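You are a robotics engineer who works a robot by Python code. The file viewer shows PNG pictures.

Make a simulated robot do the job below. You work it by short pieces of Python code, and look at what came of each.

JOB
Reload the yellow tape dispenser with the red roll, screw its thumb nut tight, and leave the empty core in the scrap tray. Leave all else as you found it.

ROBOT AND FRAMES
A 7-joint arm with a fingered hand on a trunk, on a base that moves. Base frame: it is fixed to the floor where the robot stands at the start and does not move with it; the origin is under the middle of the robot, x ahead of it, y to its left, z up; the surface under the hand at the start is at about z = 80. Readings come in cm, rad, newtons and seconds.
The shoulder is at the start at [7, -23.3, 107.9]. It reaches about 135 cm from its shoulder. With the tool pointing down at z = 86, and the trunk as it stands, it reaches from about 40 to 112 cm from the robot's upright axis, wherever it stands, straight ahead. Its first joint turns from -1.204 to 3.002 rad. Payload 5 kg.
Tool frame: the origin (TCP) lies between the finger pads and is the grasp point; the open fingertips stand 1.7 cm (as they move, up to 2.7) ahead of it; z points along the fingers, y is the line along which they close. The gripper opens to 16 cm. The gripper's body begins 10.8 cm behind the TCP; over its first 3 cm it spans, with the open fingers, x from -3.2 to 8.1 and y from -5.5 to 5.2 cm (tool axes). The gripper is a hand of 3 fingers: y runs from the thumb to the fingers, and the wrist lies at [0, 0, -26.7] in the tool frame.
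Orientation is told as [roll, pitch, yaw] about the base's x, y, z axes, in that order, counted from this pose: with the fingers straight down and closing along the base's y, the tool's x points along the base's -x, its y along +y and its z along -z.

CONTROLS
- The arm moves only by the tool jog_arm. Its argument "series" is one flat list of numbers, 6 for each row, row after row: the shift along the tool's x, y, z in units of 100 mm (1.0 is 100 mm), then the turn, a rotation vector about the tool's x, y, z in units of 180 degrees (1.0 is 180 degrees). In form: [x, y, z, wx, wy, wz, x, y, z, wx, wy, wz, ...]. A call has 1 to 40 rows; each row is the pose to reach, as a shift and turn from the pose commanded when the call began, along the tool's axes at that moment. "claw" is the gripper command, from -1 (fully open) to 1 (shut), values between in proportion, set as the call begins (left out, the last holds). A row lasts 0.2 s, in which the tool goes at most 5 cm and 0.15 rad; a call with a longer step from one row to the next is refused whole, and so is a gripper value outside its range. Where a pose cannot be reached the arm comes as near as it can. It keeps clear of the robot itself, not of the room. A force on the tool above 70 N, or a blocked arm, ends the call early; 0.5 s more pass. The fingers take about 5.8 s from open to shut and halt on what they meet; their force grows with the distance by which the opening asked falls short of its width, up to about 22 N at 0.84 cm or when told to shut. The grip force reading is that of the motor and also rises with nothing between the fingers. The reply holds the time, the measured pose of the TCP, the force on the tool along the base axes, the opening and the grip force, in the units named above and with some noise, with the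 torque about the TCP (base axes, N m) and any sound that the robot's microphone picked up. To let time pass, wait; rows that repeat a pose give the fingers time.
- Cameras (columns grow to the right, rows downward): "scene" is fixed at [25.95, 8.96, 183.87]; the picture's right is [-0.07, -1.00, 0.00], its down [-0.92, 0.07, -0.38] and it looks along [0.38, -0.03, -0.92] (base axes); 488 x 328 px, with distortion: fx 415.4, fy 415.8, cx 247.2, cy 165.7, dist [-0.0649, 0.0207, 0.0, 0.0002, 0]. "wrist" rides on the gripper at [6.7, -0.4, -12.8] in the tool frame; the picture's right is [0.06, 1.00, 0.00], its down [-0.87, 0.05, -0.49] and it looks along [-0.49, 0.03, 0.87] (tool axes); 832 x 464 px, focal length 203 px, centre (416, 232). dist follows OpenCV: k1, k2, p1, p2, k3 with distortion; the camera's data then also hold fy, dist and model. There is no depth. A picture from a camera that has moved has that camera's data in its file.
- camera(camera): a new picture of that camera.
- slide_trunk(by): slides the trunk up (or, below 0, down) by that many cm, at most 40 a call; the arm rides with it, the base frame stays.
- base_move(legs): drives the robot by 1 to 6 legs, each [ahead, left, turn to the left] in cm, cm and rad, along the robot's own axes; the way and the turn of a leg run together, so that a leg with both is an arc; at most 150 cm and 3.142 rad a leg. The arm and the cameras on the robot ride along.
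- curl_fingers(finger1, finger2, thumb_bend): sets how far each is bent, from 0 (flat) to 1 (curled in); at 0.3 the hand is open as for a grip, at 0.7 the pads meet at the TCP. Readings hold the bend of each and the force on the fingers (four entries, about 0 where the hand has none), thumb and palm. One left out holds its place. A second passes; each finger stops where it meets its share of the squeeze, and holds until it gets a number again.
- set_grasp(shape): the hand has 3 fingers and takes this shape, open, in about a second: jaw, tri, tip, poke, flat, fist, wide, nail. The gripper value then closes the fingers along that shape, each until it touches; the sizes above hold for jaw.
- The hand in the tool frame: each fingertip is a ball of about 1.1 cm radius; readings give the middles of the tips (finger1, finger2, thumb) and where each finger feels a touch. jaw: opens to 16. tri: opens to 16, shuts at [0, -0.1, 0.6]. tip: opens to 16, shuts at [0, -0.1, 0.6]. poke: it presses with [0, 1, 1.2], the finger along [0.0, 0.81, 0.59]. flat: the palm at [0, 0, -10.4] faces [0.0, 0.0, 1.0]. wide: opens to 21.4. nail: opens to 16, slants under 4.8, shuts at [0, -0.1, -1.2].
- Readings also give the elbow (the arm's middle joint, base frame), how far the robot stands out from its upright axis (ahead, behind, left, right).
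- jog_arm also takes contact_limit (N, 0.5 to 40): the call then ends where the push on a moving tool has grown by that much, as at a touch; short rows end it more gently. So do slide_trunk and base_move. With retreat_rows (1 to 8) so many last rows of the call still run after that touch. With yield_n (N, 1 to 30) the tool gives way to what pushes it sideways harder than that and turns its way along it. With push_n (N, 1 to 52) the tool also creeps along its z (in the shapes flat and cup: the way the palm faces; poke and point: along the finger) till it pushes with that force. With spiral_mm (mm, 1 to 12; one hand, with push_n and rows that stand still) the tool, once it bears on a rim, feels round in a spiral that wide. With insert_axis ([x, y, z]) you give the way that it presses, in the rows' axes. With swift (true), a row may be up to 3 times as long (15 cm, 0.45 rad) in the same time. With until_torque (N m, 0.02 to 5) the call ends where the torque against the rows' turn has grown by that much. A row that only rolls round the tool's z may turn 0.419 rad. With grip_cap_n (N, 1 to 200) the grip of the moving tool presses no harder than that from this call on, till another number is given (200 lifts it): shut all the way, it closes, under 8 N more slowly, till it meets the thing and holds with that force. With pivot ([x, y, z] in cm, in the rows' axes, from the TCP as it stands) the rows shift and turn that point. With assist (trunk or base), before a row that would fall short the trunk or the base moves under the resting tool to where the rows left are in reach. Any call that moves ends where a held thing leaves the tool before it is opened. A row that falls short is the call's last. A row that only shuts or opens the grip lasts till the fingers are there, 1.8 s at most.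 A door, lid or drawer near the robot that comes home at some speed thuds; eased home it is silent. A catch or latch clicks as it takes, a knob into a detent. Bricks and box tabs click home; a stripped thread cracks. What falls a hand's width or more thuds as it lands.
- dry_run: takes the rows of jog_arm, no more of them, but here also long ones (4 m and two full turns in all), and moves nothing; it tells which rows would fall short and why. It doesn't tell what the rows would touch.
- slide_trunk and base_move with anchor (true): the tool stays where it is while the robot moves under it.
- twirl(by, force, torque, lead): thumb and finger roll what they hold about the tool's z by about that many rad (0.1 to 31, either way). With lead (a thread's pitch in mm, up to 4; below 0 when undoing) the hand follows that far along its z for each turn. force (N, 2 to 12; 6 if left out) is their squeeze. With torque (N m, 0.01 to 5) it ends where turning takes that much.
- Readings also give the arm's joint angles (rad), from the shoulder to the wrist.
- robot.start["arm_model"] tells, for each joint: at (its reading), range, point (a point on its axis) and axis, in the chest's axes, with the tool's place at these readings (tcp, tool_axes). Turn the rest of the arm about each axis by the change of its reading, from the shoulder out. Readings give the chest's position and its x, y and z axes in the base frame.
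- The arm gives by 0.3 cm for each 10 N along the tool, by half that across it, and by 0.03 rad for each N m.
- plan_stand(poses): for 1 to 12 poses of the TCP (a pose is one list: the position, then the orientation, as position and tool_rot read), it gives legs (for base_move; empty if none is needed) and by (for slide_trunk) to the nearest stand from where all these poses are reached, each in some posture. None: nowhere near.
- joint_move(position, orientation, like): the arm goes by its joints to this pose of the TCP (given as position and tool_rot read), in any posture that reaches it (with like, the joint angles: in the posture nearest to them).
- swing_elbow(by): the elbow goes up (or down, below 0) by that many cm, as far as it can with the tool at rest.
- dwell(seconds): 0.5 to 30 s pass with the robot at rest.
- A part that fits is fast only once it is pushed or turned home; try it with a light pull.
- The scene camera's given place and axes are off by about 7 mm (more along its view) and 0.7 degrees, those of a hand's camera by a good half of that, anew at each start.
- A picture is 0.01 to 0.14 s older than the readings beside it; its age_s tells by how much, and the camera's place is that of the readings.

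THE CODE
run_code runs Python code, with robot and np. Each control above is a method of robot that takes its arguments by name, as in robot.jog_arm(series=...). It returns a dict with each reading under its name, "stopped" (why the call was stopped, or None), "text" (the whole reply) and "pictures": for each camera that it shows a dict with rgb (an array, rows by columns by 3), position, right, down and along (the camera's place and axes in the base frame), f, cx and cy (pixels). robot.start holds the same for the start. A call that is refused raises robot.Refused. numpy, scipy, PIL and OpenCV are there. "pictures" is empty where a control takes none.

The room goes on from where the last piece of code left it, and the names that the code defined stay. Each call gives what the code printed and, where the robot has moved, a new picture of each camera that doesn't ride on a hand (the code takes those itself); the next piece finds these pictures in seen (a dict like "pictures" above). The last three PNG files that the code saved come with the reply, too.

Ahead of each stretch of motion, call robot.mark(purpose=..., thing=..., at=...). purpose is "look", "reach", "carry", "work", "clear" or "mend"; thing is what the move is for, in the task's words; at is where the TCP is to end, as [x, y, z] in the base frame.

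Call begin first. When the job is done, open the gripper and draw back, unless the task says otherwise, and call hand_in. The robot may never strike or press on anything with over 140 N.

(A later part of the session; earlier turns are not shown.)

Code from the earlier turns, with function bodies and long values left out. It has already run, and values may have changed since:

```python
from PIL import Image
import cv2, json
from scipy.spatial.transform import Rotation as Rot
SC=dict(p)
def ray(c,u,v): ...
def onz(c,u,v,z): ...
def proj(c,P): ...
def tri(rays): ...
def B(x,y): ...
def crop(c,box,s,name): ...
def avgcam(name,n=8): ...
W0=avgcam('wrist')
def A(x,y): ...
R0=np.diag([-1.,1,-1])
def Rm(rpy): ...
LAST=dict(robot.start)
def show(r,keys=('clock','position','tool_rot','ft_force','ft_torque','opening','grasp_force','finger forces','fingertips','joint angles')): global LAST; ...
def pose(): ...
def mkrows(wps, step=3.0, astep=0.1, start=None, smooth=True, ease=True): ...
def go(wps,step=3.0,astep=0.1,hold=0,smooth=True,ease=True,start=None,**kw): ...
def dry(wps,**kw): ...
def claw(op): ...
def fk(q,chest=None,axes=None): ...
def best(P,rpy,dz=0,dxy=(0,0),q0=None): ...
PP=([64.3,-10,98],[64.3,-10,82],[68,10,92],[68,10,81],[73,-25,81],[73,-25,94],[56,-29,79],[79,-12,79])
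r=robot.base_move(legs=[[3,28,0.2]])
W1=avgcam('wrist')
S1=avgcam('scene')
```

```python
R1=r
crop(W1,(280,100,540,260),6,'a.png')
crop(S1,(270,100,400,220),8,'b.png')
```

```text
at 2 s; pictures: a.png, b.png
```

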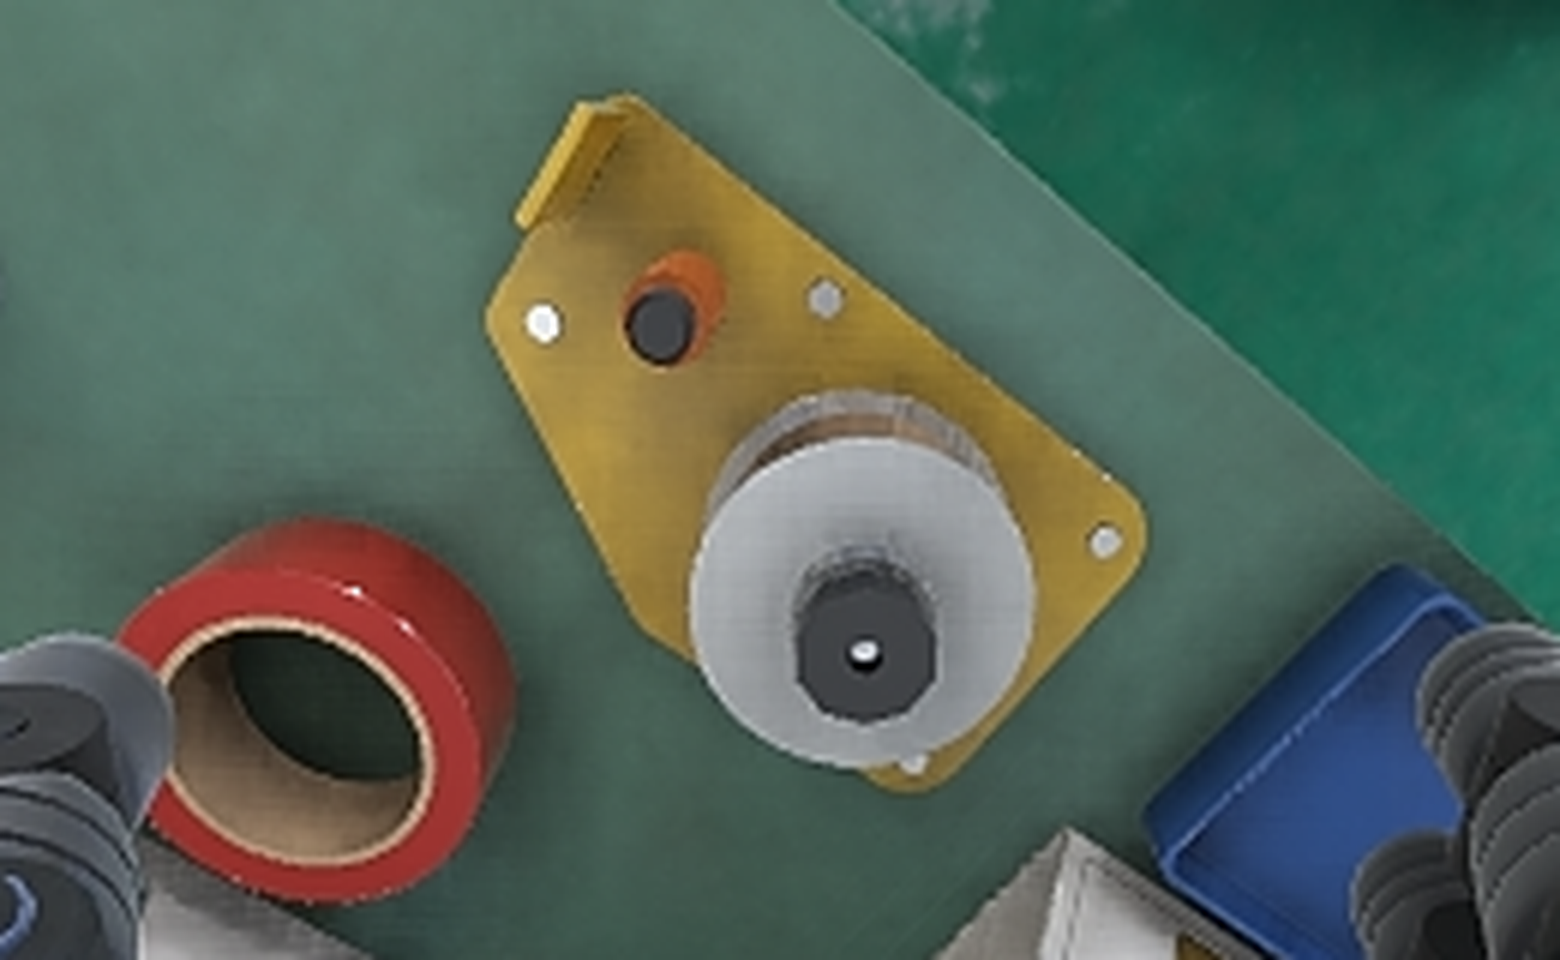

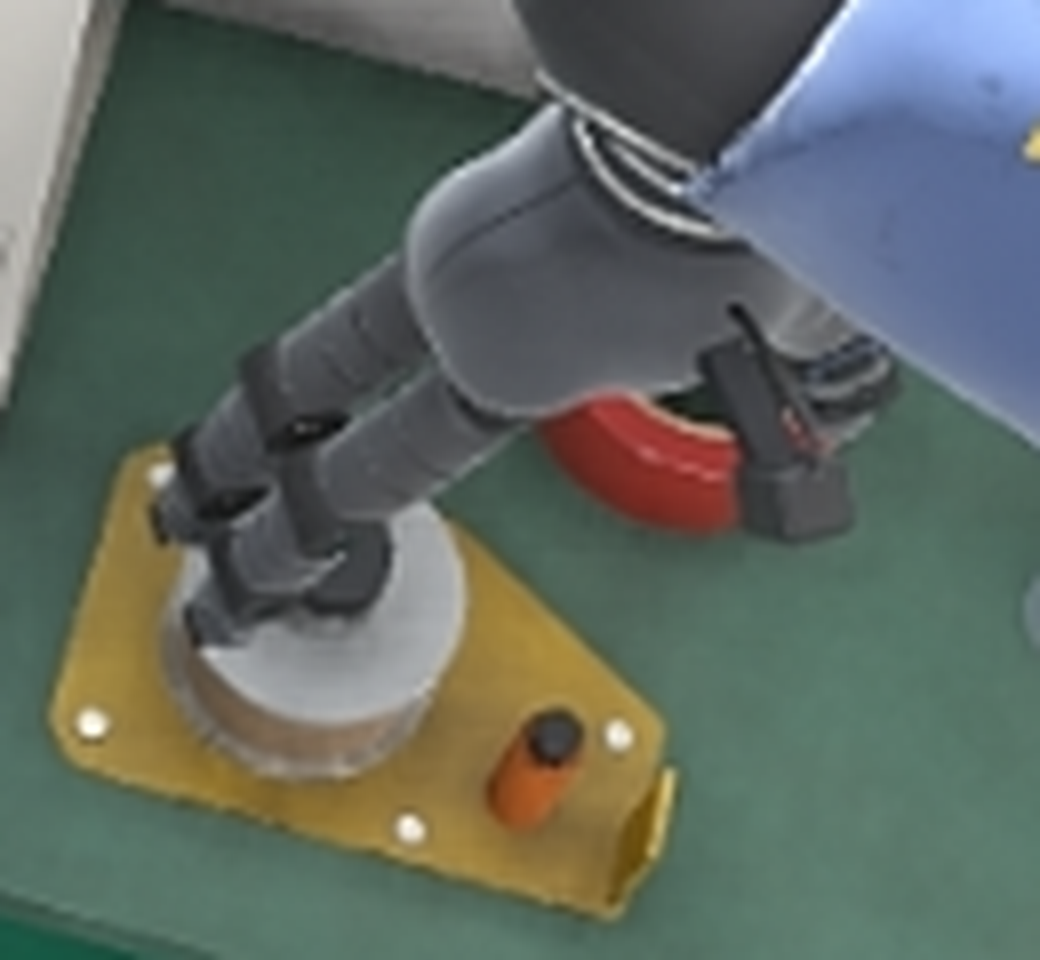

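```python
def C(x,y): return (280+x/6-.5,100+y/6-.5)
OBS=dict(nut=[('SC',B(731,386)),('W0',A(614,551)),('W1',C(866,655))],roller=[('SC',B(897,521)),('W0',A(437,325)),('W1',C(658,330))],s2=[('SC',B(548,512)),('W0',A(611,350)),('W1',C(1105,541))],s3=[('SC',B(787,592)),('W0',A(396,212)),('W1',C(825,299))],s4=[('SC',B(944,521)),('W1',C(542,323))],brd=[('SC',B(470,313)),('W0',A(528,590)),('W1',C(1068,828))],cloth=[('SC',B(1450,415)),('W0',(439,232)),('W1',(393/1.8-.5,238/1.8-.5))])
for n,l in OBS.items():
    print(n,tri([ray(globals()[c],*uv) for c,uv in l if c!='SC' or len(l)<3]),tri([ray(globals()[c],*uv) for c,uv in l]))
```

```text
nut (array([ 63.97, -11.7 ,  88.45]), [np.float64(0.1835855049992428), np.float64(0.18358550499923618)]) (array([ 64.27, -10.7 ,  87.34]), [np.float64(0.8845781993382444), np.float64(0.6070968369488801), np.float64(0.7897691671737715)])
roller (array([ 58.15, -18.28,  86.14]), [np.float64(0.10484570057819169), np.float64(0.10484570057820877)]) (array([ 58.33, -17.44,  85.13]), [np.float64(0.9069372705615228), np.float64(0.40212583526875834), np.float64(0.9010062329770985)])
s2 (array([61.88, -4.36, 79.79]), [np.float64(0.19023964145555963), np.float64(0.1902396414555872)]) (array([62.16, -3.21, 78.45]), [np.float64(0.6174172278087724), np.float64(0.5787993765810633), np.float64(0.6635150015963877)])
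s3 (array([ 57.32, -14.46,  79.68]), [np.float64(0.14743355012262535), np.float64(0.14743355012264478)]) (array([ 57.5 , -13.58,  78.49]), [np.float64(0.7352767151815259), np.float64(0.43315315909007246), np.float64(0.809835703478356)])
s4 (array([ 61.83, -22.84,  71.55]), [np.float64(0.709850956661149), np.float64(0.709850956661125)]) (array([ 61.83, -22.84,  71.55]), [np.float64(0.709850956661149), np.float64(0.709850956661125)])
brd (array([71.73, -2.16, 80.57]), [np.float64(0.43968314079170134), np.float64(0.4396831407917177)]) (array([72.28, -0.73, 78.99]), [np.float64(0.9946659791068801), np.float64(0.9758079454856884), np.float64(0.7324257465346481)])
cloth (array([ 63.14, -46.65,  79.45]), [np.float64(0.28551843189942633), np.float64(0.2855184318994492)]) (array([ 63.44, -46.06,  78.63]), [np.float64(1.3704432683467949), np.float64(0.6704537631811895), np.float64(0.9734611664034486)])
at 2 s; pictures: none, as the robot has not moved
```

```python
robot.mark(purpose='reach',thing='thumb nut',at=[64.0,-11.7,88.3])
show(robot.set_grasp(shape='tip'))
O=[0,0,0.3]
r=go([([64.0,-11.7,93.0],O)],step=1.0,claw=claw(7.5))
W2=avgcam('wrist'); R2=r
crop(W2,(0,0,832,464),1.8,'a.png'); crop(W2,(280,80,540,260),6,'b.png')
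```

```text
clock: 3.2
position: [59.31, -14.3, 103.34]
tool_rot: [0.0, 0.002, 0.194]
ft_force: [0.3, 0.1, 0.1]
ft_torque: [-0.03, -0.01, 0.02]
opening: 15.99
grasp_force: 0.2
shape: tip
bend: [0.3, 0.3, 0.3]
finger forces: [0.1, 0.0, 0.0, 0.0, 0.1, 0.1]
fingertips: [[1.44, 9.0, 0.63], [-1.46, 9.0, 0.6], [0.01, -9.22, 0.5]]
joint angles: [0.051, 2.204, 0.204, 2.157, -1.384, 0.654, 0.7]
elbow: [22.08, -37.57, 141.96]
trunk travel left (down, up): [-46.9, 47.1]
robot x, y, heading: [0.03, 27.76, 0.196]
stands out: [56.1, 28.0, 28.0, 79.1]
chest position: [0.73, 26.89, 107.75]
chest axes: [[0.981, 0.1938, -0.002], [-0.1938, 0.981, 0.0054], [0.003, -0.0049, 1.0]]
clock: 6.9
position: [63.86, -11.38, 93.2]
tool_rot: [-0.002, 0.001, 0.304]
ft_force: [0.7, 1.6, -0.1]
ft_torque: [-0.05, 0.0, 0.0]
opening: 7.41
grasp_force: 0.0
shape: tip
bend: [0.51, 0.51, 0.51]
finger forces: [0.0, 0.1, 0.0, 0.0, 0.1, 0.0]
fingertips: [[1.55, 4.81, 0.6], [-1.47, 4.79, 0.56], [0.01, -4.89, 0.47]]
joint angles: [-0.161, 2.236, 0.175, 2.173, -1.145, 0.506, 0.721]
elbow: [29.44, -35.17, 141.96]
joints allow a turn about the tool's z of: [2.269, -3.665]
trunk travel left (down, up): [-46.9, 47.1]
robot x, y, heading: [0.03, 27.76, 0.196]
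stands out: [61.1, 28.0, 28.0, 78.0]
chest position: [0.78, 26.92, 107.77]
chest axes: [[0.981, 0.1939, -0.0025], [-0.1938, 0.981, 0.0052], [0.0034, -0.0046, 1.0]]
at 7 s; pictures: scene, a.png, b.png
```

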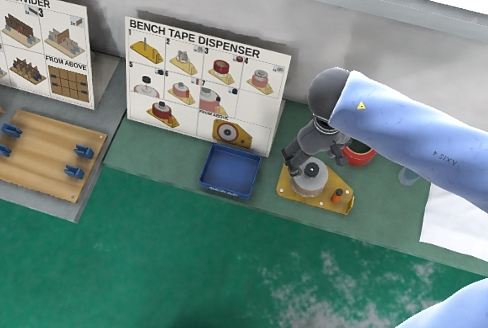

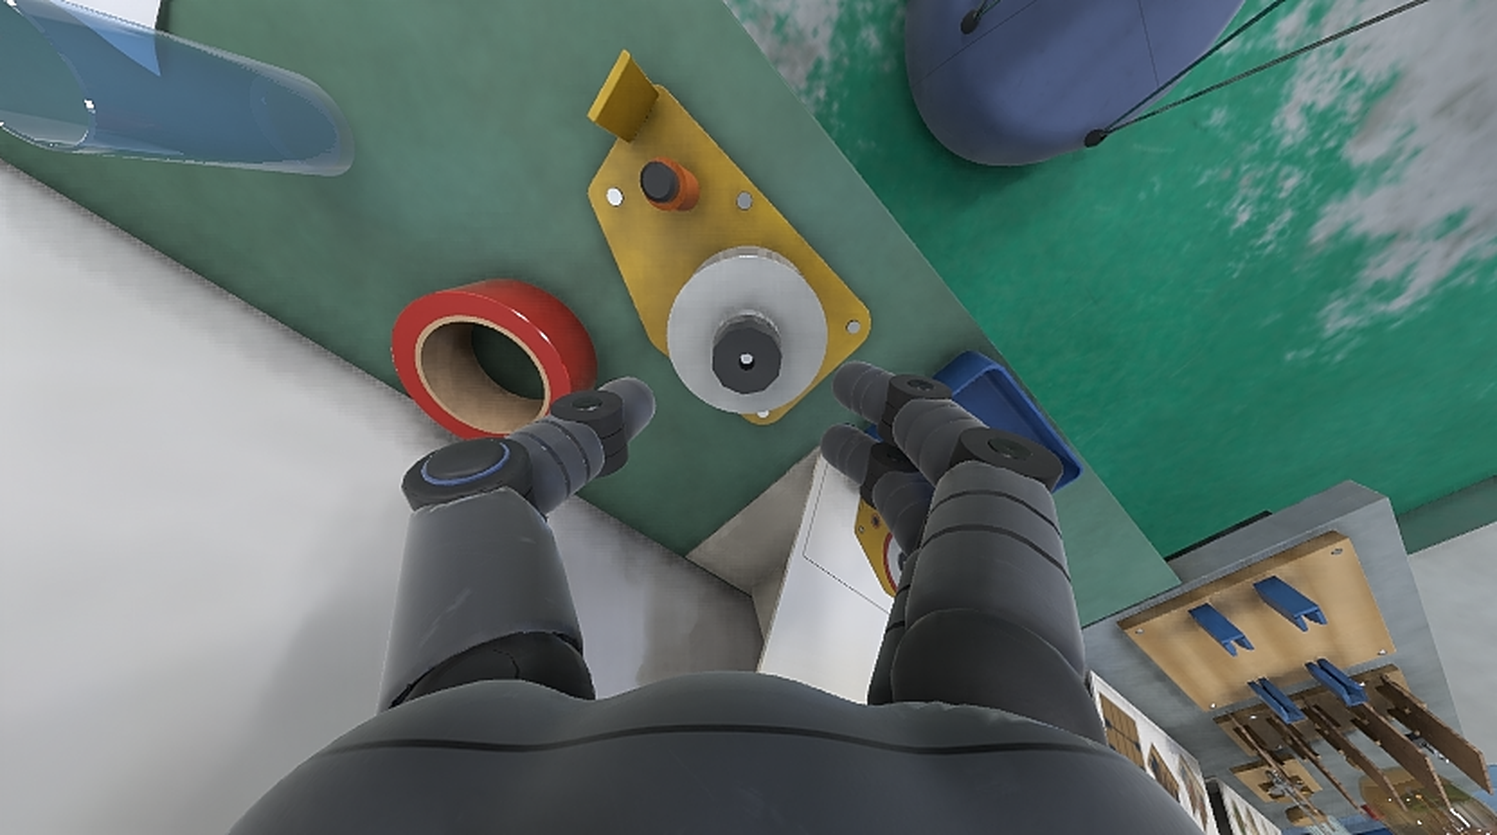

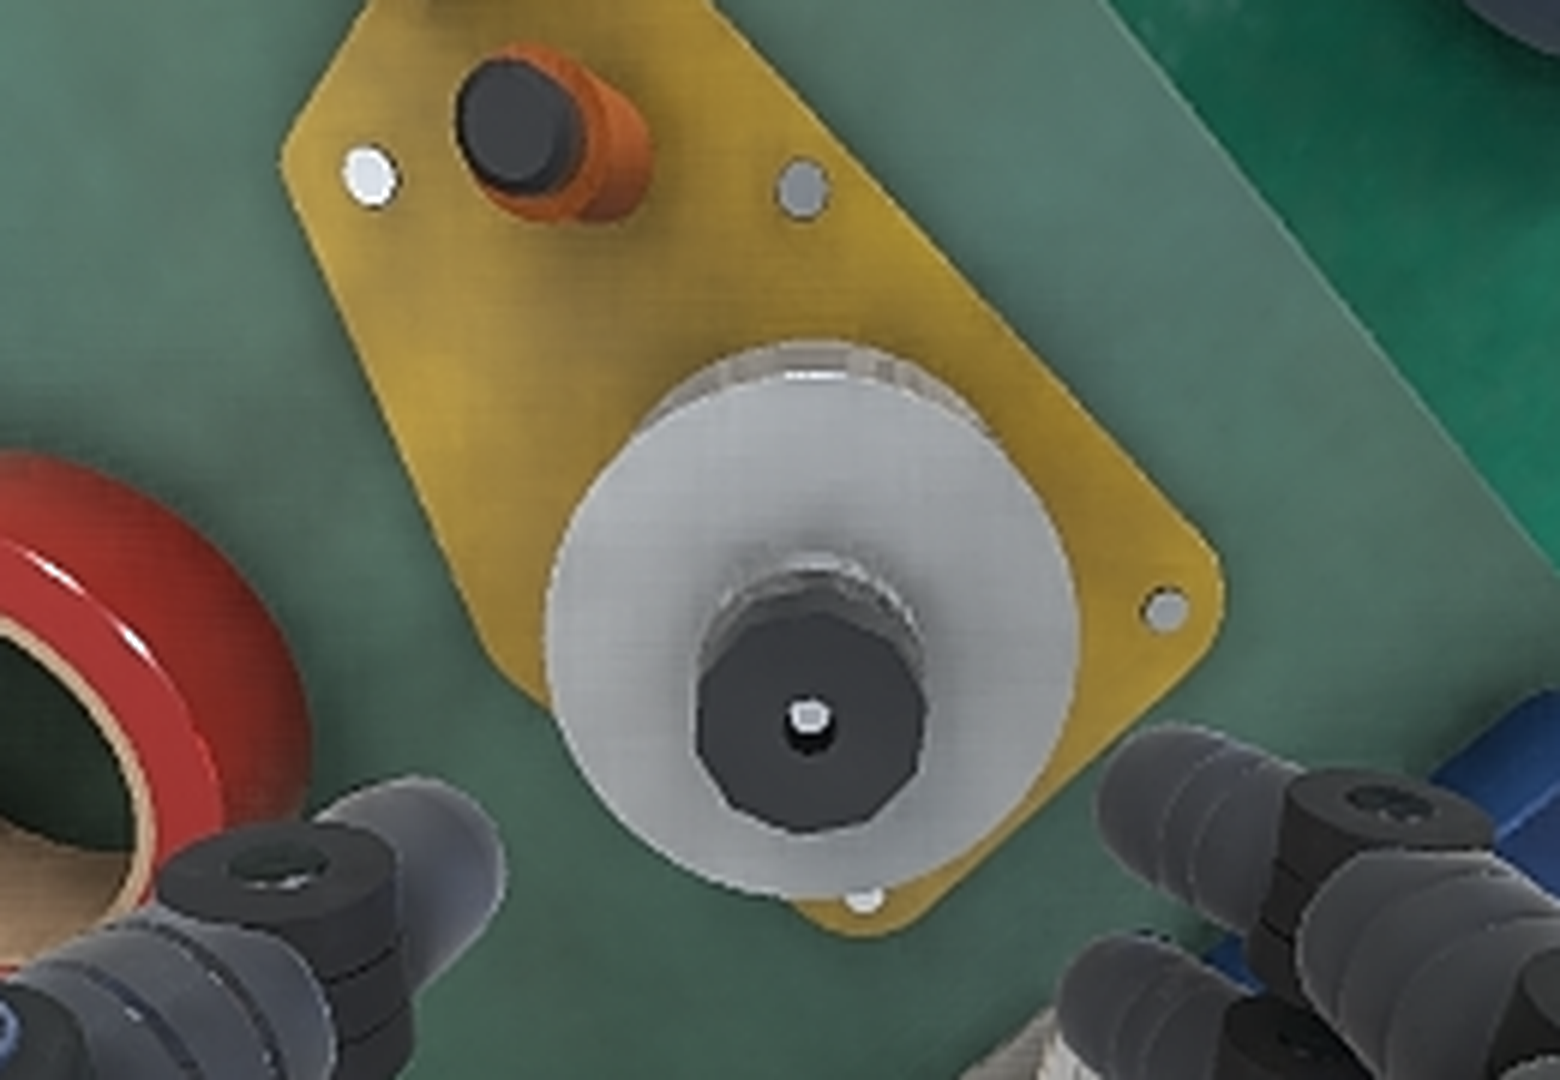

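```python
def D(x,y): return (280+x/6-.5,80+y/6-.5)
for n,uv in dict(nut=D(809,727),roller=D(505,122),s2=D(1166,610),s3=D(802,188),s4=D(369,176)).items(): OBS[n].append(('W2',uv))
OBS['cloth'].append(('W2',(160/1.8-.5,77/1.8-.5)))
for n,l in OBS.items():
    print(n,tri([ray(globals()[c],*uv) for c,uv in l if c!='SC']))
    if n!='brd': print('   ',tri([ray(globals()[c],*uv) for c,uv in l if c in('W1','W2')]))
def overlay(c,box,s,curves,name):
    im=np.array(Image.fromarray(c['rgb']).crop(box).resize((int((box[2]-box[0])*s),int((box[3]-box[1])*s)),Image.LANCZOS))
    cols=[(0,255,0),(255,0,255),(0,255,255),(255,255,0),(255,128,0),(0,128,255)]
    for i,P in enumerate(curves):
        uv=(proj(c,P)+.5-np.array(box[:2]))*s
        for u,v in uv: cv2.circle(im,(int(round(u)),int(round(v))),1,cols[i%6],-1)
    Image.fromarray(im).save(name)
def circ(c,r,n=60):
    t=np.linspace(0,2*np.pi,n,endpoint=False); return np.array(c)+r*np.c_[np.cos(t),np.sin(t),0*t]
def ball(cam,c,r,n=40):
    d=np.array(c)-cam['position'];L=np.linalg.norm(d);d/=L;a=np.cross(d,[1,0,0]);a/=np.linalg.norm(a);b=np.cross(d,a)
    t=np.linspace(0,2*np.pi,n,endpoint=False); rr=r*L/np.sqrt(L*L-r*r)
    return np.array(c)+rr*(np.outer(np.cos(t),a)+np.outer(np.sin(t),b))
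P_,R_=pose()
print(R_.T@(W2['position']-P_), [R_.T@W2[k] for k in('right','down','along')])
rr=robot.camera(camera='wrist'); print(rr.keys())
for i in range(4):
    q=robot.camera(camera='wrist')['pictures']['wrist']; print(list(q['position']),list(q['along']))
tips=[P_+R_@t for t in np.array(LAST['fingertips'])]
overlay(W2,(320,170,520,290),8,[ball(W2,t,r_) for t,r_ in zip(tips,(1.05,1.05,1.15))],'a.png')
```

```text
nut (array([ 63.95, -11.59,  88.36]), [np.float64(0.2553571654036544), np.float64(0.142240227697968), np.float64(0.16931640670522138)])
    (array([ 64.69, -11.24,  86.04]), [np.float64(0.07739363424036366), np.float64(0.07739363424035818)])
roller (array([ 58.1 , -18.23,  86.11]), [np.float64(0.17472539508309673), np.float64(0.05404991317708498), np.float64(0.1470161571321707)])
    (array([ 58.03, -18.21,  86.01]), [np.float64(0.06730425426939472), np.float64(0.0673042542693982)])
s2 (array([61.79, -4.28, 79.79]), [np.float64(0.29020829906756684), np.float64(0.10589623546702782), np.float64(0.2125950509111264)])
    (array([61.39, -4.69, 81.11]), [np.float64(0.0482722936195625), np.float64(0.04827229361955389)])
s3 (array([ 57.27, -14.36,  79.62]), [np.float64(0.23033181576017128), np.float64(0.10243498259325845), np.float64(0.1883067681149546)])
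    (array([ 57.17, -14.32,  79.46]), [np.float64(0.09764841843477369), np.float64(0.09764841843476607)])
s4 (array([ 59.98, -22.15,  78.49]), [np.float64(0.08661287859167717), np.float64(0.08661287859165842)])
    (array([ 59.98, -22.15,  78.49]), [np.float64(0.08661287859167717), np.float64(0.08661287859165842)])
brd (array([71.73, -2.16, 80.57]), [np.float64(0.43968314079170134), np.float64(0.4396831407917177)])
cloth (array([ 63.24, -46.64,  79.14]), [np.float64(0.3365685781848848), np.float64(0.3143728078635242), np.float64(0.20041465959570126)])
    (array([ 63.4 , -47.87,  77.83]), [np.float64(0.09475956600570624), np.float64(0.09475956600572173)])
[  6.66  -0.35 -12.64] [array([ 0.06,  1.  , -0.  ]), array([-0.87,  0.05, -0.49]), array([-0.49,  0.03,  0.87])]
dict_keys(['stopped', 'text', 'taken', 'pictures'])
[np.float64(57.61), np.float64(-13.68), np.float64(105.85)] [np.float64(0.459), np.float64(0.1757), np.float64(-0.8709)]
[np.float64(57.61), np.float64(-13.68), np.float64(105.85)] [np.float64(0.459), np.float64(0.1757), np.float64(-0.8709)]
[np.float64(57.61), np.float64(-13.68), np.float64(105.85)] [np.float64(0.459), np.float64(0.1757), np.float64(-0.8709)]
[np.float64(57.61), np.float64(-13.68), np.float64(105.85)] [np.float64(0.459), np.float64(0.1757), np.float64(-0.8709)]
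at 7 s; pictures: a.png
```

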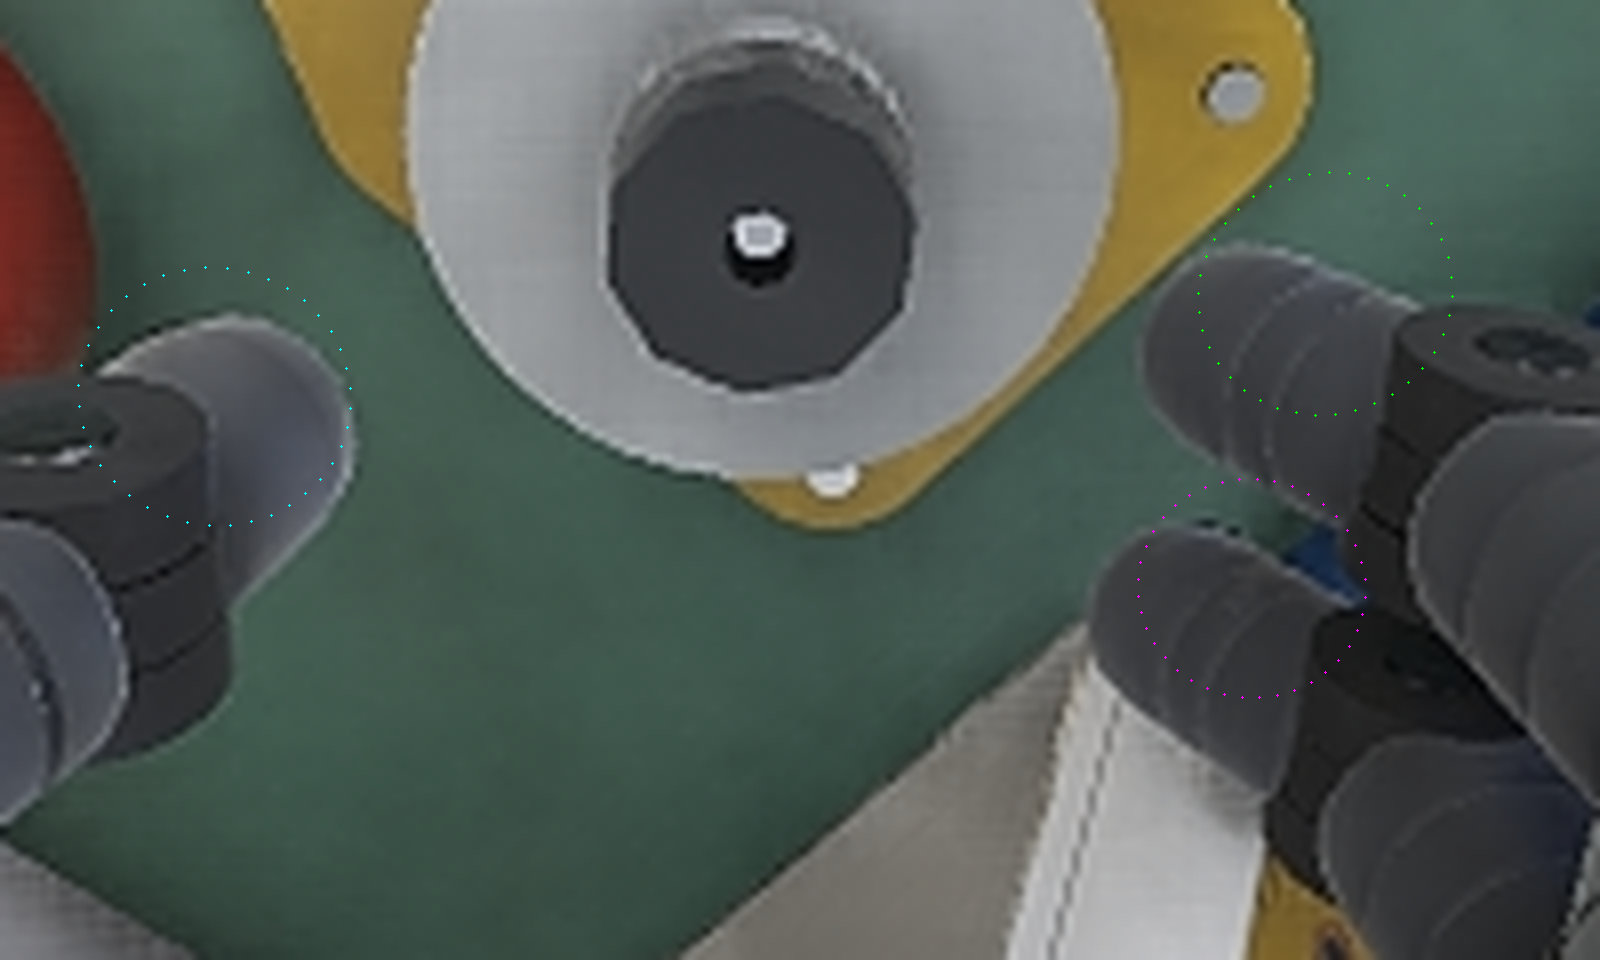

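```python
from scipy.optimize import least_squares
from scipy.ndimage import map_coordinates, gaussian_filter
def edges2d(img,uv,nrm,w=2.5,sig=0.5):
    I=gaussian_filter(img.astype(float),(sig,sig,0)); s=np.arange(-w,w+.01,.1); out=[];g=[]
    for p_,n_ in zip(uv,nrm):
        pts=p_+np.outer(s,n_)
        pa=np.stack([map_coordinates(I[...,k],[pts[:,1]+.5*n_[1],pts[:,0]+.5*n_[0]],order=1)-map_coordinates(I[...,k],[pts[:,1]-.5*n_[1],pts[:,0]-.5*n_[0]],order=1) for k in range(3)],1)
        m=np.linalg.norm(pa,axis=1); i=m.argmax(); sel=(abs(s-s[i])<1.0); ww=np.clip(m[sel]-.6*m[i],0,None)
        out.append(p_+n_*(s[sel]@ww/(ww.sum()+1e-9))); g.append(m[i])
    return np.array(out),np.array(g)
crop(W1,(250,190,330,250),12,'a.png'); crop(W1,(490,190,570,280),12,'b.png')
```

```text
at 7 s; pictures: a.png, b.png
```

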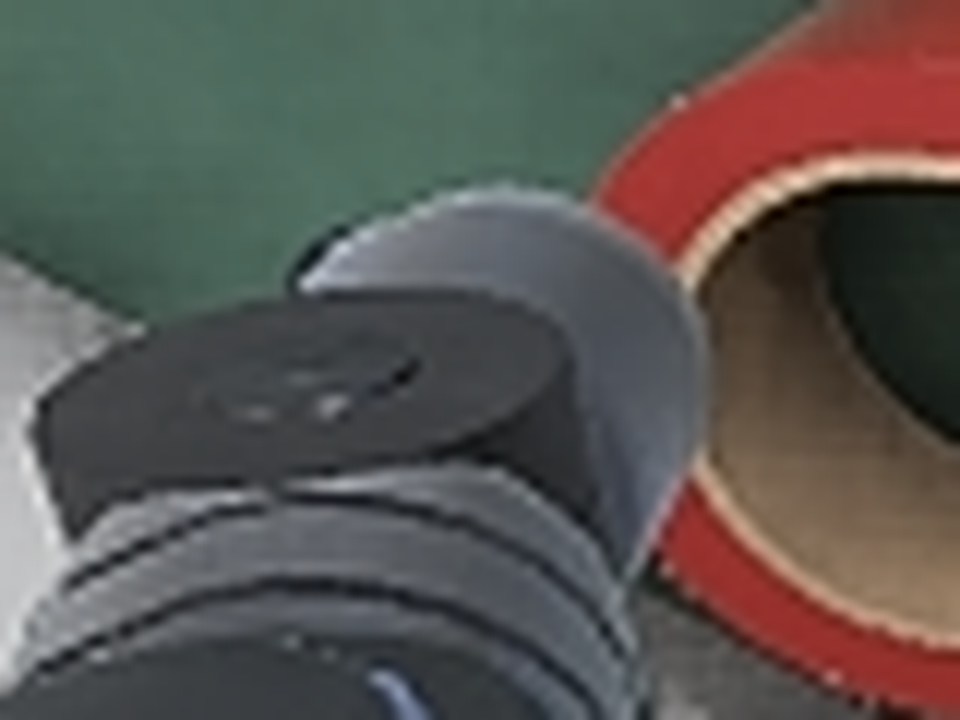

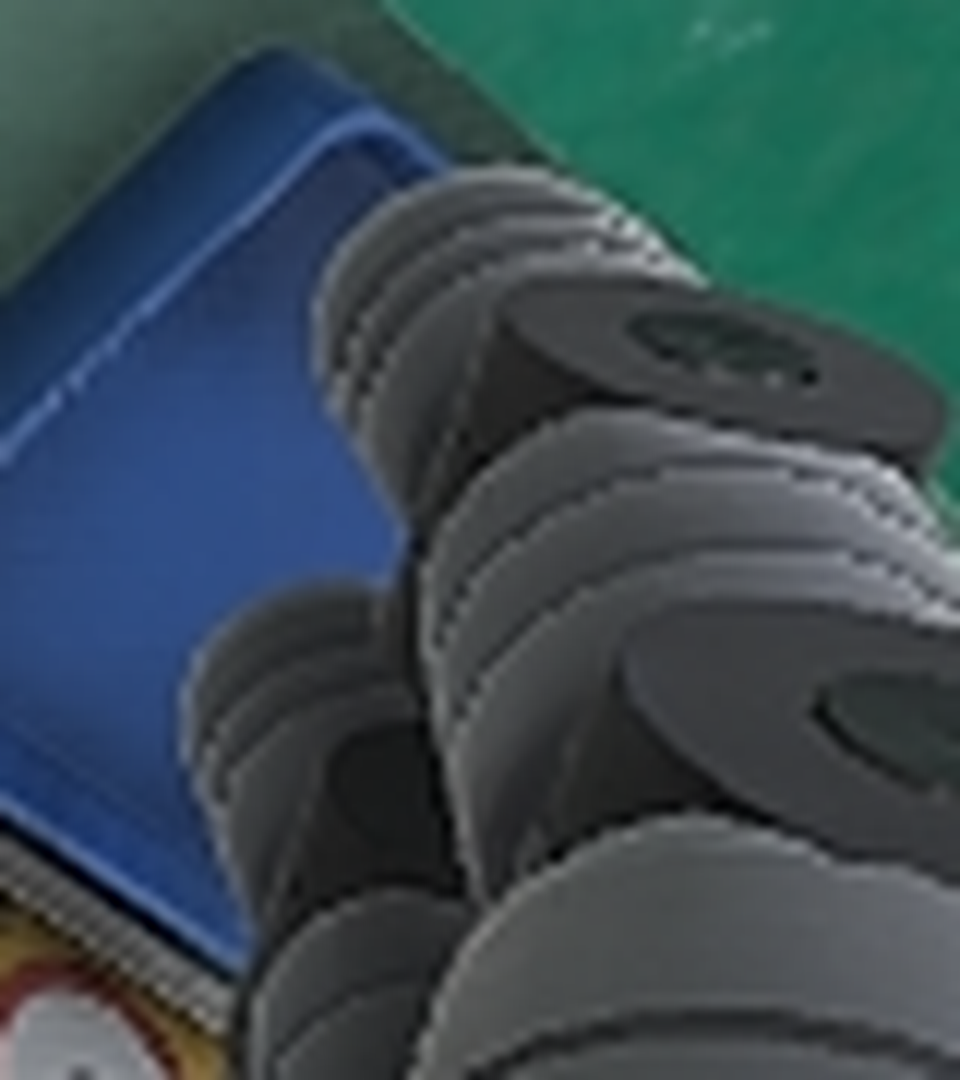

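```python
def Z(box,s,l): return [(box[0]+x/s-.5,box[1]+y/s-.5) for x,y in l]
TIPOBS=[([0.01,-4.89,0.48],1,Z((320,170),8,[(190,323),(235,314),(280,322),(320,350),(345,390),(355,440),(345,485)])),
([1.5,4.81,0.6],0,Z((320,170),8,[(1245,244),(1200,255),(1165,285),(1143,335),(1148,385),(1170,420)])),
([-1.5,4.79,0.58],0,Z((320,170),8,[(1175,524),(1135,535),(1105,568),(1090,610),(1098,655)])),
([0.01,-9.22,0.5],1,Z((250,190),12,[(400,207),(500,186),(590,203),(660,255),(700,320),(708,400),(690,470)])),
([1.47,9.0,0.63],0,Z((490,190),12,[(590,190),(500,165),(420,178),(350,230),(313,310),(325,400)])),
([-1.47,9.0,0.6],0,Z((490,190),12,[(330,578),(260,595),(205,645),(182,715),(195,780)]))]
# nominal camera in the tool frame
def camR(c): 
    M=np.c_[c['right'],c['down'],c['along']];U,_,Vt=np.linalg.svd(M);return U@Vt
prs=[(W0,robot.start),(W1,R1),(W2,R2)]
for c,q in prs: print(Rm(q['tool_rot']).T@(c['position']-np.array(q['position'])),Rot.from_matrix(Rm(q['tool_rot']).T@camR(c)).as_rotvec()*1000)
CT=np.mean([Rm(q['tool_rot']).T@(c['position']-np.array(q['position'])) for c,q in prs]+[[6.7,-.4,-12.8]]*3,0)
CR=Rot.from_matrix([Rm(q['tool_rot']).T@camR(c) for c,q in prs]).mean().as_matrix()
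def corr(c,x):
    Rc=camR(c); Rn=Rc@Rot.from_rotvec(x[3:6]).as_matrix(); d=dict(c)
    d['position']=np.array(c['position'])+Rc@x[:3]; d['right'],d['down'],d['along']=Rn.T; return d
TC=dict(position=CT,right=CR[:,0],down=CR[:,1],along=CR[:,2],f=202.9,cx=416.,cy=232.)
def bundle(usetips=True):
    names=list(OBS); views=sorted({c for l in OBS.values() for c,_ in l}-{'SC'})
    def res(x):
        out=[x[:3]/.3,x[3:6]/.006,x[6:9]/.7,x[9:12]/.01,(x[12:14]-[1.0,1.1])/.15,(x[14:16])/.3]
        k=16+3*len(names); cams={'SC':corr(SC,x[6:12])}
        for i,v in enumerate(views):
            e=x[k+6*i:k+6*i+6]; cams[v]=corr(corr(globals()[v],x[:6]),e); out+=[e[:3]/(.3 if v=='W0' else .15 if v=='W1' else .05),e[3:]/.002]
        for i,n in enumerate(names):
            for c,uv in OBS[n]: out.append((proj(cams[c],x[16+3*i:19+3*i])[0]-uv)/(1.0 if n in('brd','cloth') else .35))
        if usetips:
            tc=corr(TC,x[:6])
            for t,j,l in TIPOBS:
                t=np.array(t); dr=np.array([0,-np.sign(t[1])*(.25 if abs(t[1])<6 else -.3),.95]); t=t+x[14+j]*dr
                for uv in l:
                    o_,d_=ray(tc,*uv); out.append([(np.linalg.norm(np.cross(t-o_,d_))-x[12+j])/.06])
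        return np.concatenate(out)
    x0=np.r_[np.zeros(12),1,1.1,0,0,np.concatenate([tri([ray(globals()[c],*uv) for c,uv in OBS[n]])[0] for n in names]),np.zeros(6*len(views))]
    s=least_squares(res,x0); x=s.x; sd=np.sqrt(np.diag(np.linalg.inv(s.jac.T@s.jac)))
    print('cost',s.cost,'wrist',x[:3],np.degrees(x[3:6]),'scene',x[6:9],np.degrees(x[9:12]),'tips',x[12:16])
    for i,n in enumerate(names): print(n,x[16+3*i:19+3*i],sd[16+3*i:19+3*i])
    k=16+3*len(names)
    cams={v:corr(corr(globals()[v],x[:6]),x[k+6*i:k+6*i+6]) for i,v in enumerate(views)}; cams['SC']=corr(SC,x[6:12])
    return x,cams
bundle(False); XB,CAMS=bundle(True)
```

```text
[  6.76  -0.46 -12.69] [-413.2 -386.7 1474. ]
[  6.74  -0.39 -12.84] [-411.56 -385.63 1473.2 ]
[  6.66  -0.35 -12.64] [-413.47 -386.68 1471.61]
cost 12.530385549348239 wrist [ 0.12 -0.12  0.08] [ 0.04  0.01 -0.28] scene [ 0.66 -0.44 -0.59] [-0.01  0.48  0.28] tips [ 1.   1.1  0.  -0. ]
nut [ 63.68 -11.46  88.32] [0.32 0.3  0.38]
roller [ 57.9  -18.1   86.07] [0.32 0.31 0.37]
s2 [61.53 -4.19 79.67] [0.34 0.32 0.43]
s3 [ 57.06 -14.27  79.57] [0.33 0.32 0.4 ]
s4 [ 59.78 -21.83  79.41] [0.34 0.34 0.51]
brd [71.39 -1.77 80.25] [0.41 0.38 0.51]
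cloth [ 63.2  -46.43  79.07] [0.39 0.41 0.42]
cost 22.43532553110855 wrist [ 0.33 -0.3  -0.96] [ 0.17 -0.04 -0.27] scene [ 0.7  -0.34 -0.81] [-0.16  0.62  0.29] tips [ 1.04  1.18 -0.03  0.02]
nut [ 62.89 -11.54  89.26] [0.1  0.08 0.21]
roller [ 57.15 -18.13  87.04] [0.08 0.09 0.19]
s2 [60.74 -4.34 80.68] [0.11 0.12 0.26]
s3 [ 56.3  -14.34  80.58] [0.1  0.09 0.23]
s4 [ 59.   -21.85  80.4 ] [0.12 0.14 0.39]
brd [70.53 -1.95 81.24] [0.23 0.23 0.36]
cloth [ 62.38 -46.3   80.09] [0.19 0.25 0.29]
at 7 s; pictures: none, as the robot has not moved
```

```python
import inspect
def bundle(usetips=True):
    names=list(OBS); views=sorted({c for l in OBS.values() for c,_ in l}-{'SC'})
    def res(x):
        out=[x[:3]/[.3,.3,.7],x[3:6]/.006,x[6:9]/[.6,.6,1.2],x[9:12]/.01,(x[12:14]-[1.05,1.17])/.05,(x[14:16])/.1]
        k=16+3*len(names); cams={'SC':corr(SC,x[6:12])}
        for i,v in enumerate(views):
            e=x[k+6*i:k+6*i+6]; cams[v]=corr(corr(globals()[v],x[:6]),e); out+=[e[:3]/(.3 if v=='W0' else .15 if v=='W1' else .05),e[3:]/.002]
        for i,n in enumerate(names):
            for c,uv in OBS[n]: out.append((proj(cams[c],x[16+3*i:19+3*i])[0]-uv)/(1.0 if n in('brd','cloth') else .35))
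        if usetips:
            tc=corr(TC,x[:6])
            for t,j,l in TIPOBS:
                t=np.array(t); dr=np.array([0,-np.sign(t[1])*(.45 if abs(t[1])<6 else -.1),.9]); t=t+x[14+j]*dr
                for uv in l:
                    o_,d_=ray(tc,*uv); out.append([(np.linalg.norm(np.cross(t-o_,d_))-x[12+j])/.06])
        return np.concatenate(out)
    x0=np.r_[np.zeros(12),1,1.1,0,0,np.concatenate([tri([ray(globals()[c],*uv) for c,uv in OBS[n]])[0] for n in names]),np.zeros(6*len(views))]
    s=least_squares(res,x0); x=s.x; sd=np.sqrt(np.diag(np.linalg.inv(s.jac.T@s.jac)))
    print('cost',s.cost,'wrist',x[:3],np.degrees(x[3:6]),'scene',x[6:9],np.degrees(x[9:12]),'tips',x[12:16])
    for i,n in enumerate(names): print(n,x[16+3*i:19+3*i],sd[16+3*i:19+3*i])
    k=16+3*len(names)
    cams={v:corr(corr(globals()[v],x[:6]),x[k+6*i:k+6*i+6]) for i,v in enumerate(views)}; cams['SC']=corr(SC,x[6:12])
    return x,cams
XB,CAMS=bundle()
cx,cy,zt=XB[16:19]
def fitc(obs,z=None):
    # obs: list of (cam, [uv..]); horizontal circle
    def res(x):
        zz=x[3] if z is None else z
        return np.array([np.linalg.norm(onz(c,*uv,zz)[:2]-x[:2])-x[2] for c,l in obs for uv in l])
    z0=85 if z is None else z
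    m=np.mean([onz(c,*uv,z0) for c,l in obs for uv in l],0)
    s=least_squares(res,[m[0],m[1],3,z0]); return s.x,round(float(np.sqrt(2*s.cost/len(s.fun))),3)
print('disc',fitc([(CAMS['W2'],[D(*q) for q in [(545,635),(1079,635),(812,377),(812,899),(612,462),(1010,458),(620,826),(1000,828)]]),(CAMS['W1'],[C(*q) for q in [(690,605),(1035,605),(862,438),(862,768)]]),(CAMS['W0'],[A(*q) for q in [(357,535),(440,601),(686,425),(610,363),(470,400),(390,465)]])]))
cur=[circ([cx,cy,zt],1.85),circ([cx,cy,zt-1.6],1.85),circ([cx,cy,zt-3.2],2.0),circ([cx,cy,zt-3.2],4.7),circ([cx,cy,81.2],4.1),circ([cx,cy,81.2],4.7)]
overlay(CAMS['W0'],(570,210,670,290),12,cur,'a.png'); overlay(CAMS['W2'],(350,120,480,240),8,cur,'b.png')
```

```text
cost 17.453244435044677 wrist [ 0.34 -0.29 -0.99] [ 0.18 -0.07 -0.3 ] scene [ 0.58 -0.26 -1.52] [-0.12  0.6   0.24] tips [ 1.03  1.17 -0.03  0.01]
nut [ 62.93 -11.52  89.16] [0.1  0.08 0.22]
roller [ 57.15 -18.16  86.96] [0.08 0.09 0.2 ]
s2 [60.76 -4.28 80.53] [0.12 0.13 0.3 ]
s3 [ 56.29 -14.35  80.47] [0.1  0.09 0.25]
s4 [ 59.01 -21.89  80.32] [0.12 0.14 0.4 ]
brd [70.61 -1.86 81.07] [0.25 0.24 0.39]
cloth [ 62.4  -46.42  80.05] [0.18 0.26 0.29]
disc (array([ 62.99, -11.52,   4.61,  86.16]), 0.043)
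at 7 s; pictures: a.png, b.png
```

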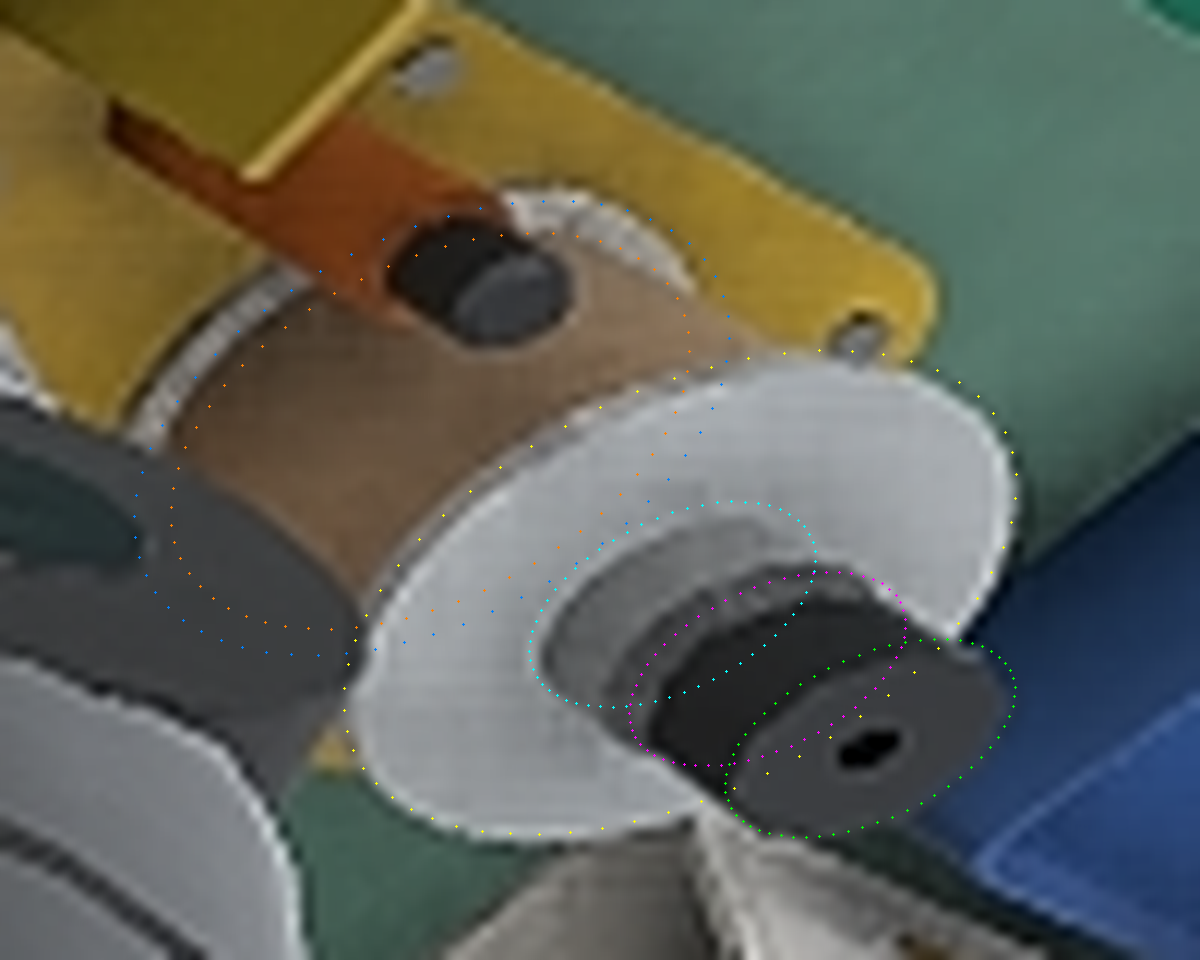

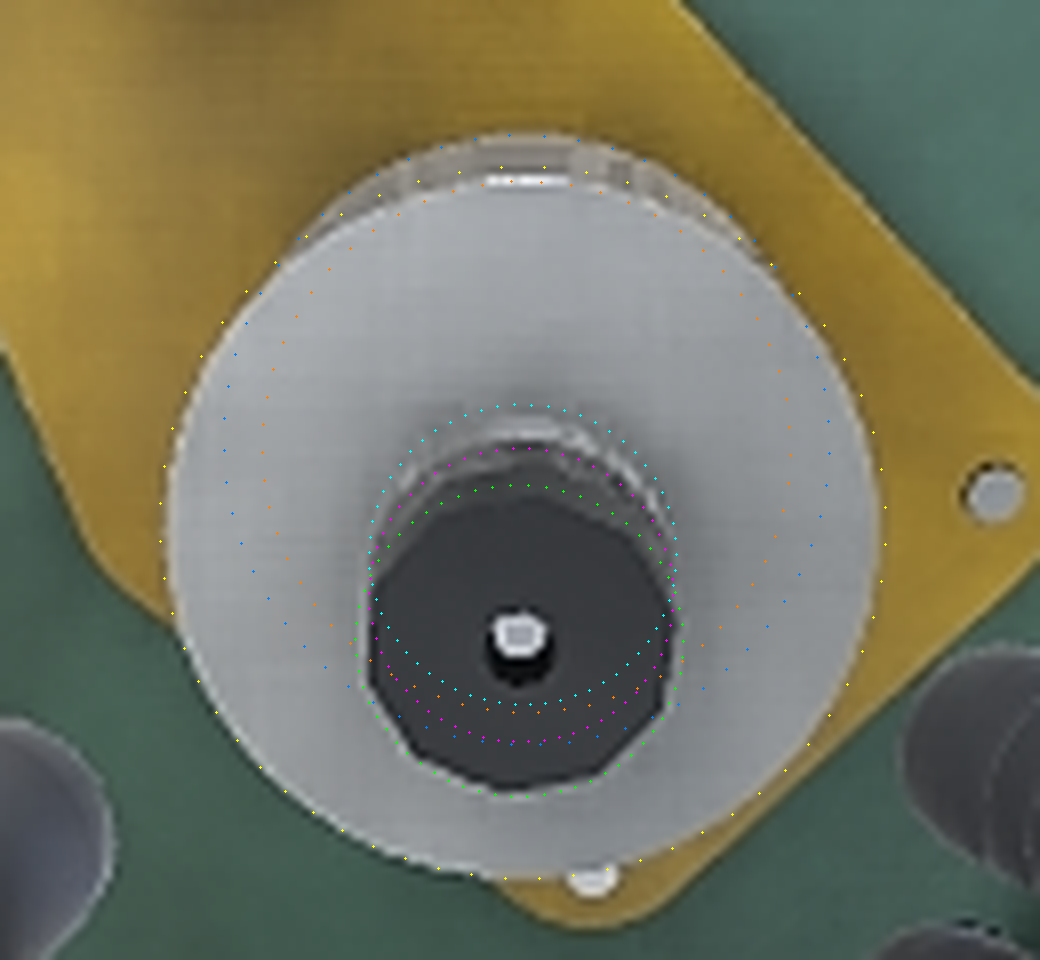

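```python
LOG=[]
def campose():
    c=robot.camera(camera='wrist')['pictures']['wrist']; Rt=camR(c)@CR.T
    return np.array(c['position'])-Rt@CT,Rt
def pose():
    p1,R1_=campose(); p2,R2_=np.array(LAST['position'],float),Rm(LAST['tool_rot'])
    return .7*p1+.3*p2,Rot.from_matrix([R1_,R2_]).mean([.7,.3]).as_matrix()
def wcam(n=8): return corr(avgcam('wrist',n),XB[:6])
def show(r):
    global LAST
    LAST=r; LOG.append(r)
    skip=('trunk travel','robot x','stands out','chest','elbow')
    print('\n'.join(l for l in r['text'].split('\n') if not l.startswith(skip)))
    p1,R1_=campose(); print('  by camera:',p1,np.round(Rot.from_matrix(R1_@R0).as_euler('xyz'),4).tolist(),'\n')
SP=np.array([62.95,-11.52])
robot.mark(purpose='reach',thing='thumb nut',at=[62.95,-11.52,89.15])
r=go([([*SP,91.3],O),([*SP,89.15],O)],step=0.8,claw=claw(5.0),contact_limit=5)
W3=avgcam('wrist'); R3=r
cur=[circ([*SP,89.16],1.73),circ([*SP,87.3],1.9),circ([*SP,86.16],4.61)]
P_,R_=pose(); c=corr(W3,XB[:6])
cur+=[ball(c,P_+R_@t,r_) for t,r_ in zip(np.array(LAST['fingertips']),(1.04,1.04,1.17))]
overlay(c,(320,140,520,290),8,cur,'a.png'); crop(W3,(280,0,540,260),5,'b.png')
```

```text
clock: 9.1
position: [62.87, -11.66, 89.17]
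tool_rot: [-0.001, 0.002, 0.295]
ft_force: [-0.9, -0.3, -0.6]
ft_torque: [0.0, -0.01, 0.03]
opening: 5.02
grasp_force: 0.0
shape: tip
bend: [0.58, 0.58, 0.57]
finger forces: [0.0, 0.1, 0.1, 0.0, 0.1, 0.0]
fingertips: [[1.52, 3.45, 0.66], [-1.45, 3.47, 0.55], [-0.01, -3.69, 0.54]]
joint angles: [-0.192, 2.199, 0.154, 2.21, -1.121, 0.433, 0.75]
joints allow a turn about the tool's z of: [2.269, -3.84]
  by camera: [ 63.1  -11.46  89.25] [-0.0013, 0.0015, 0.2939]
at 9 s; pictures: scene, a.png, b.png
```

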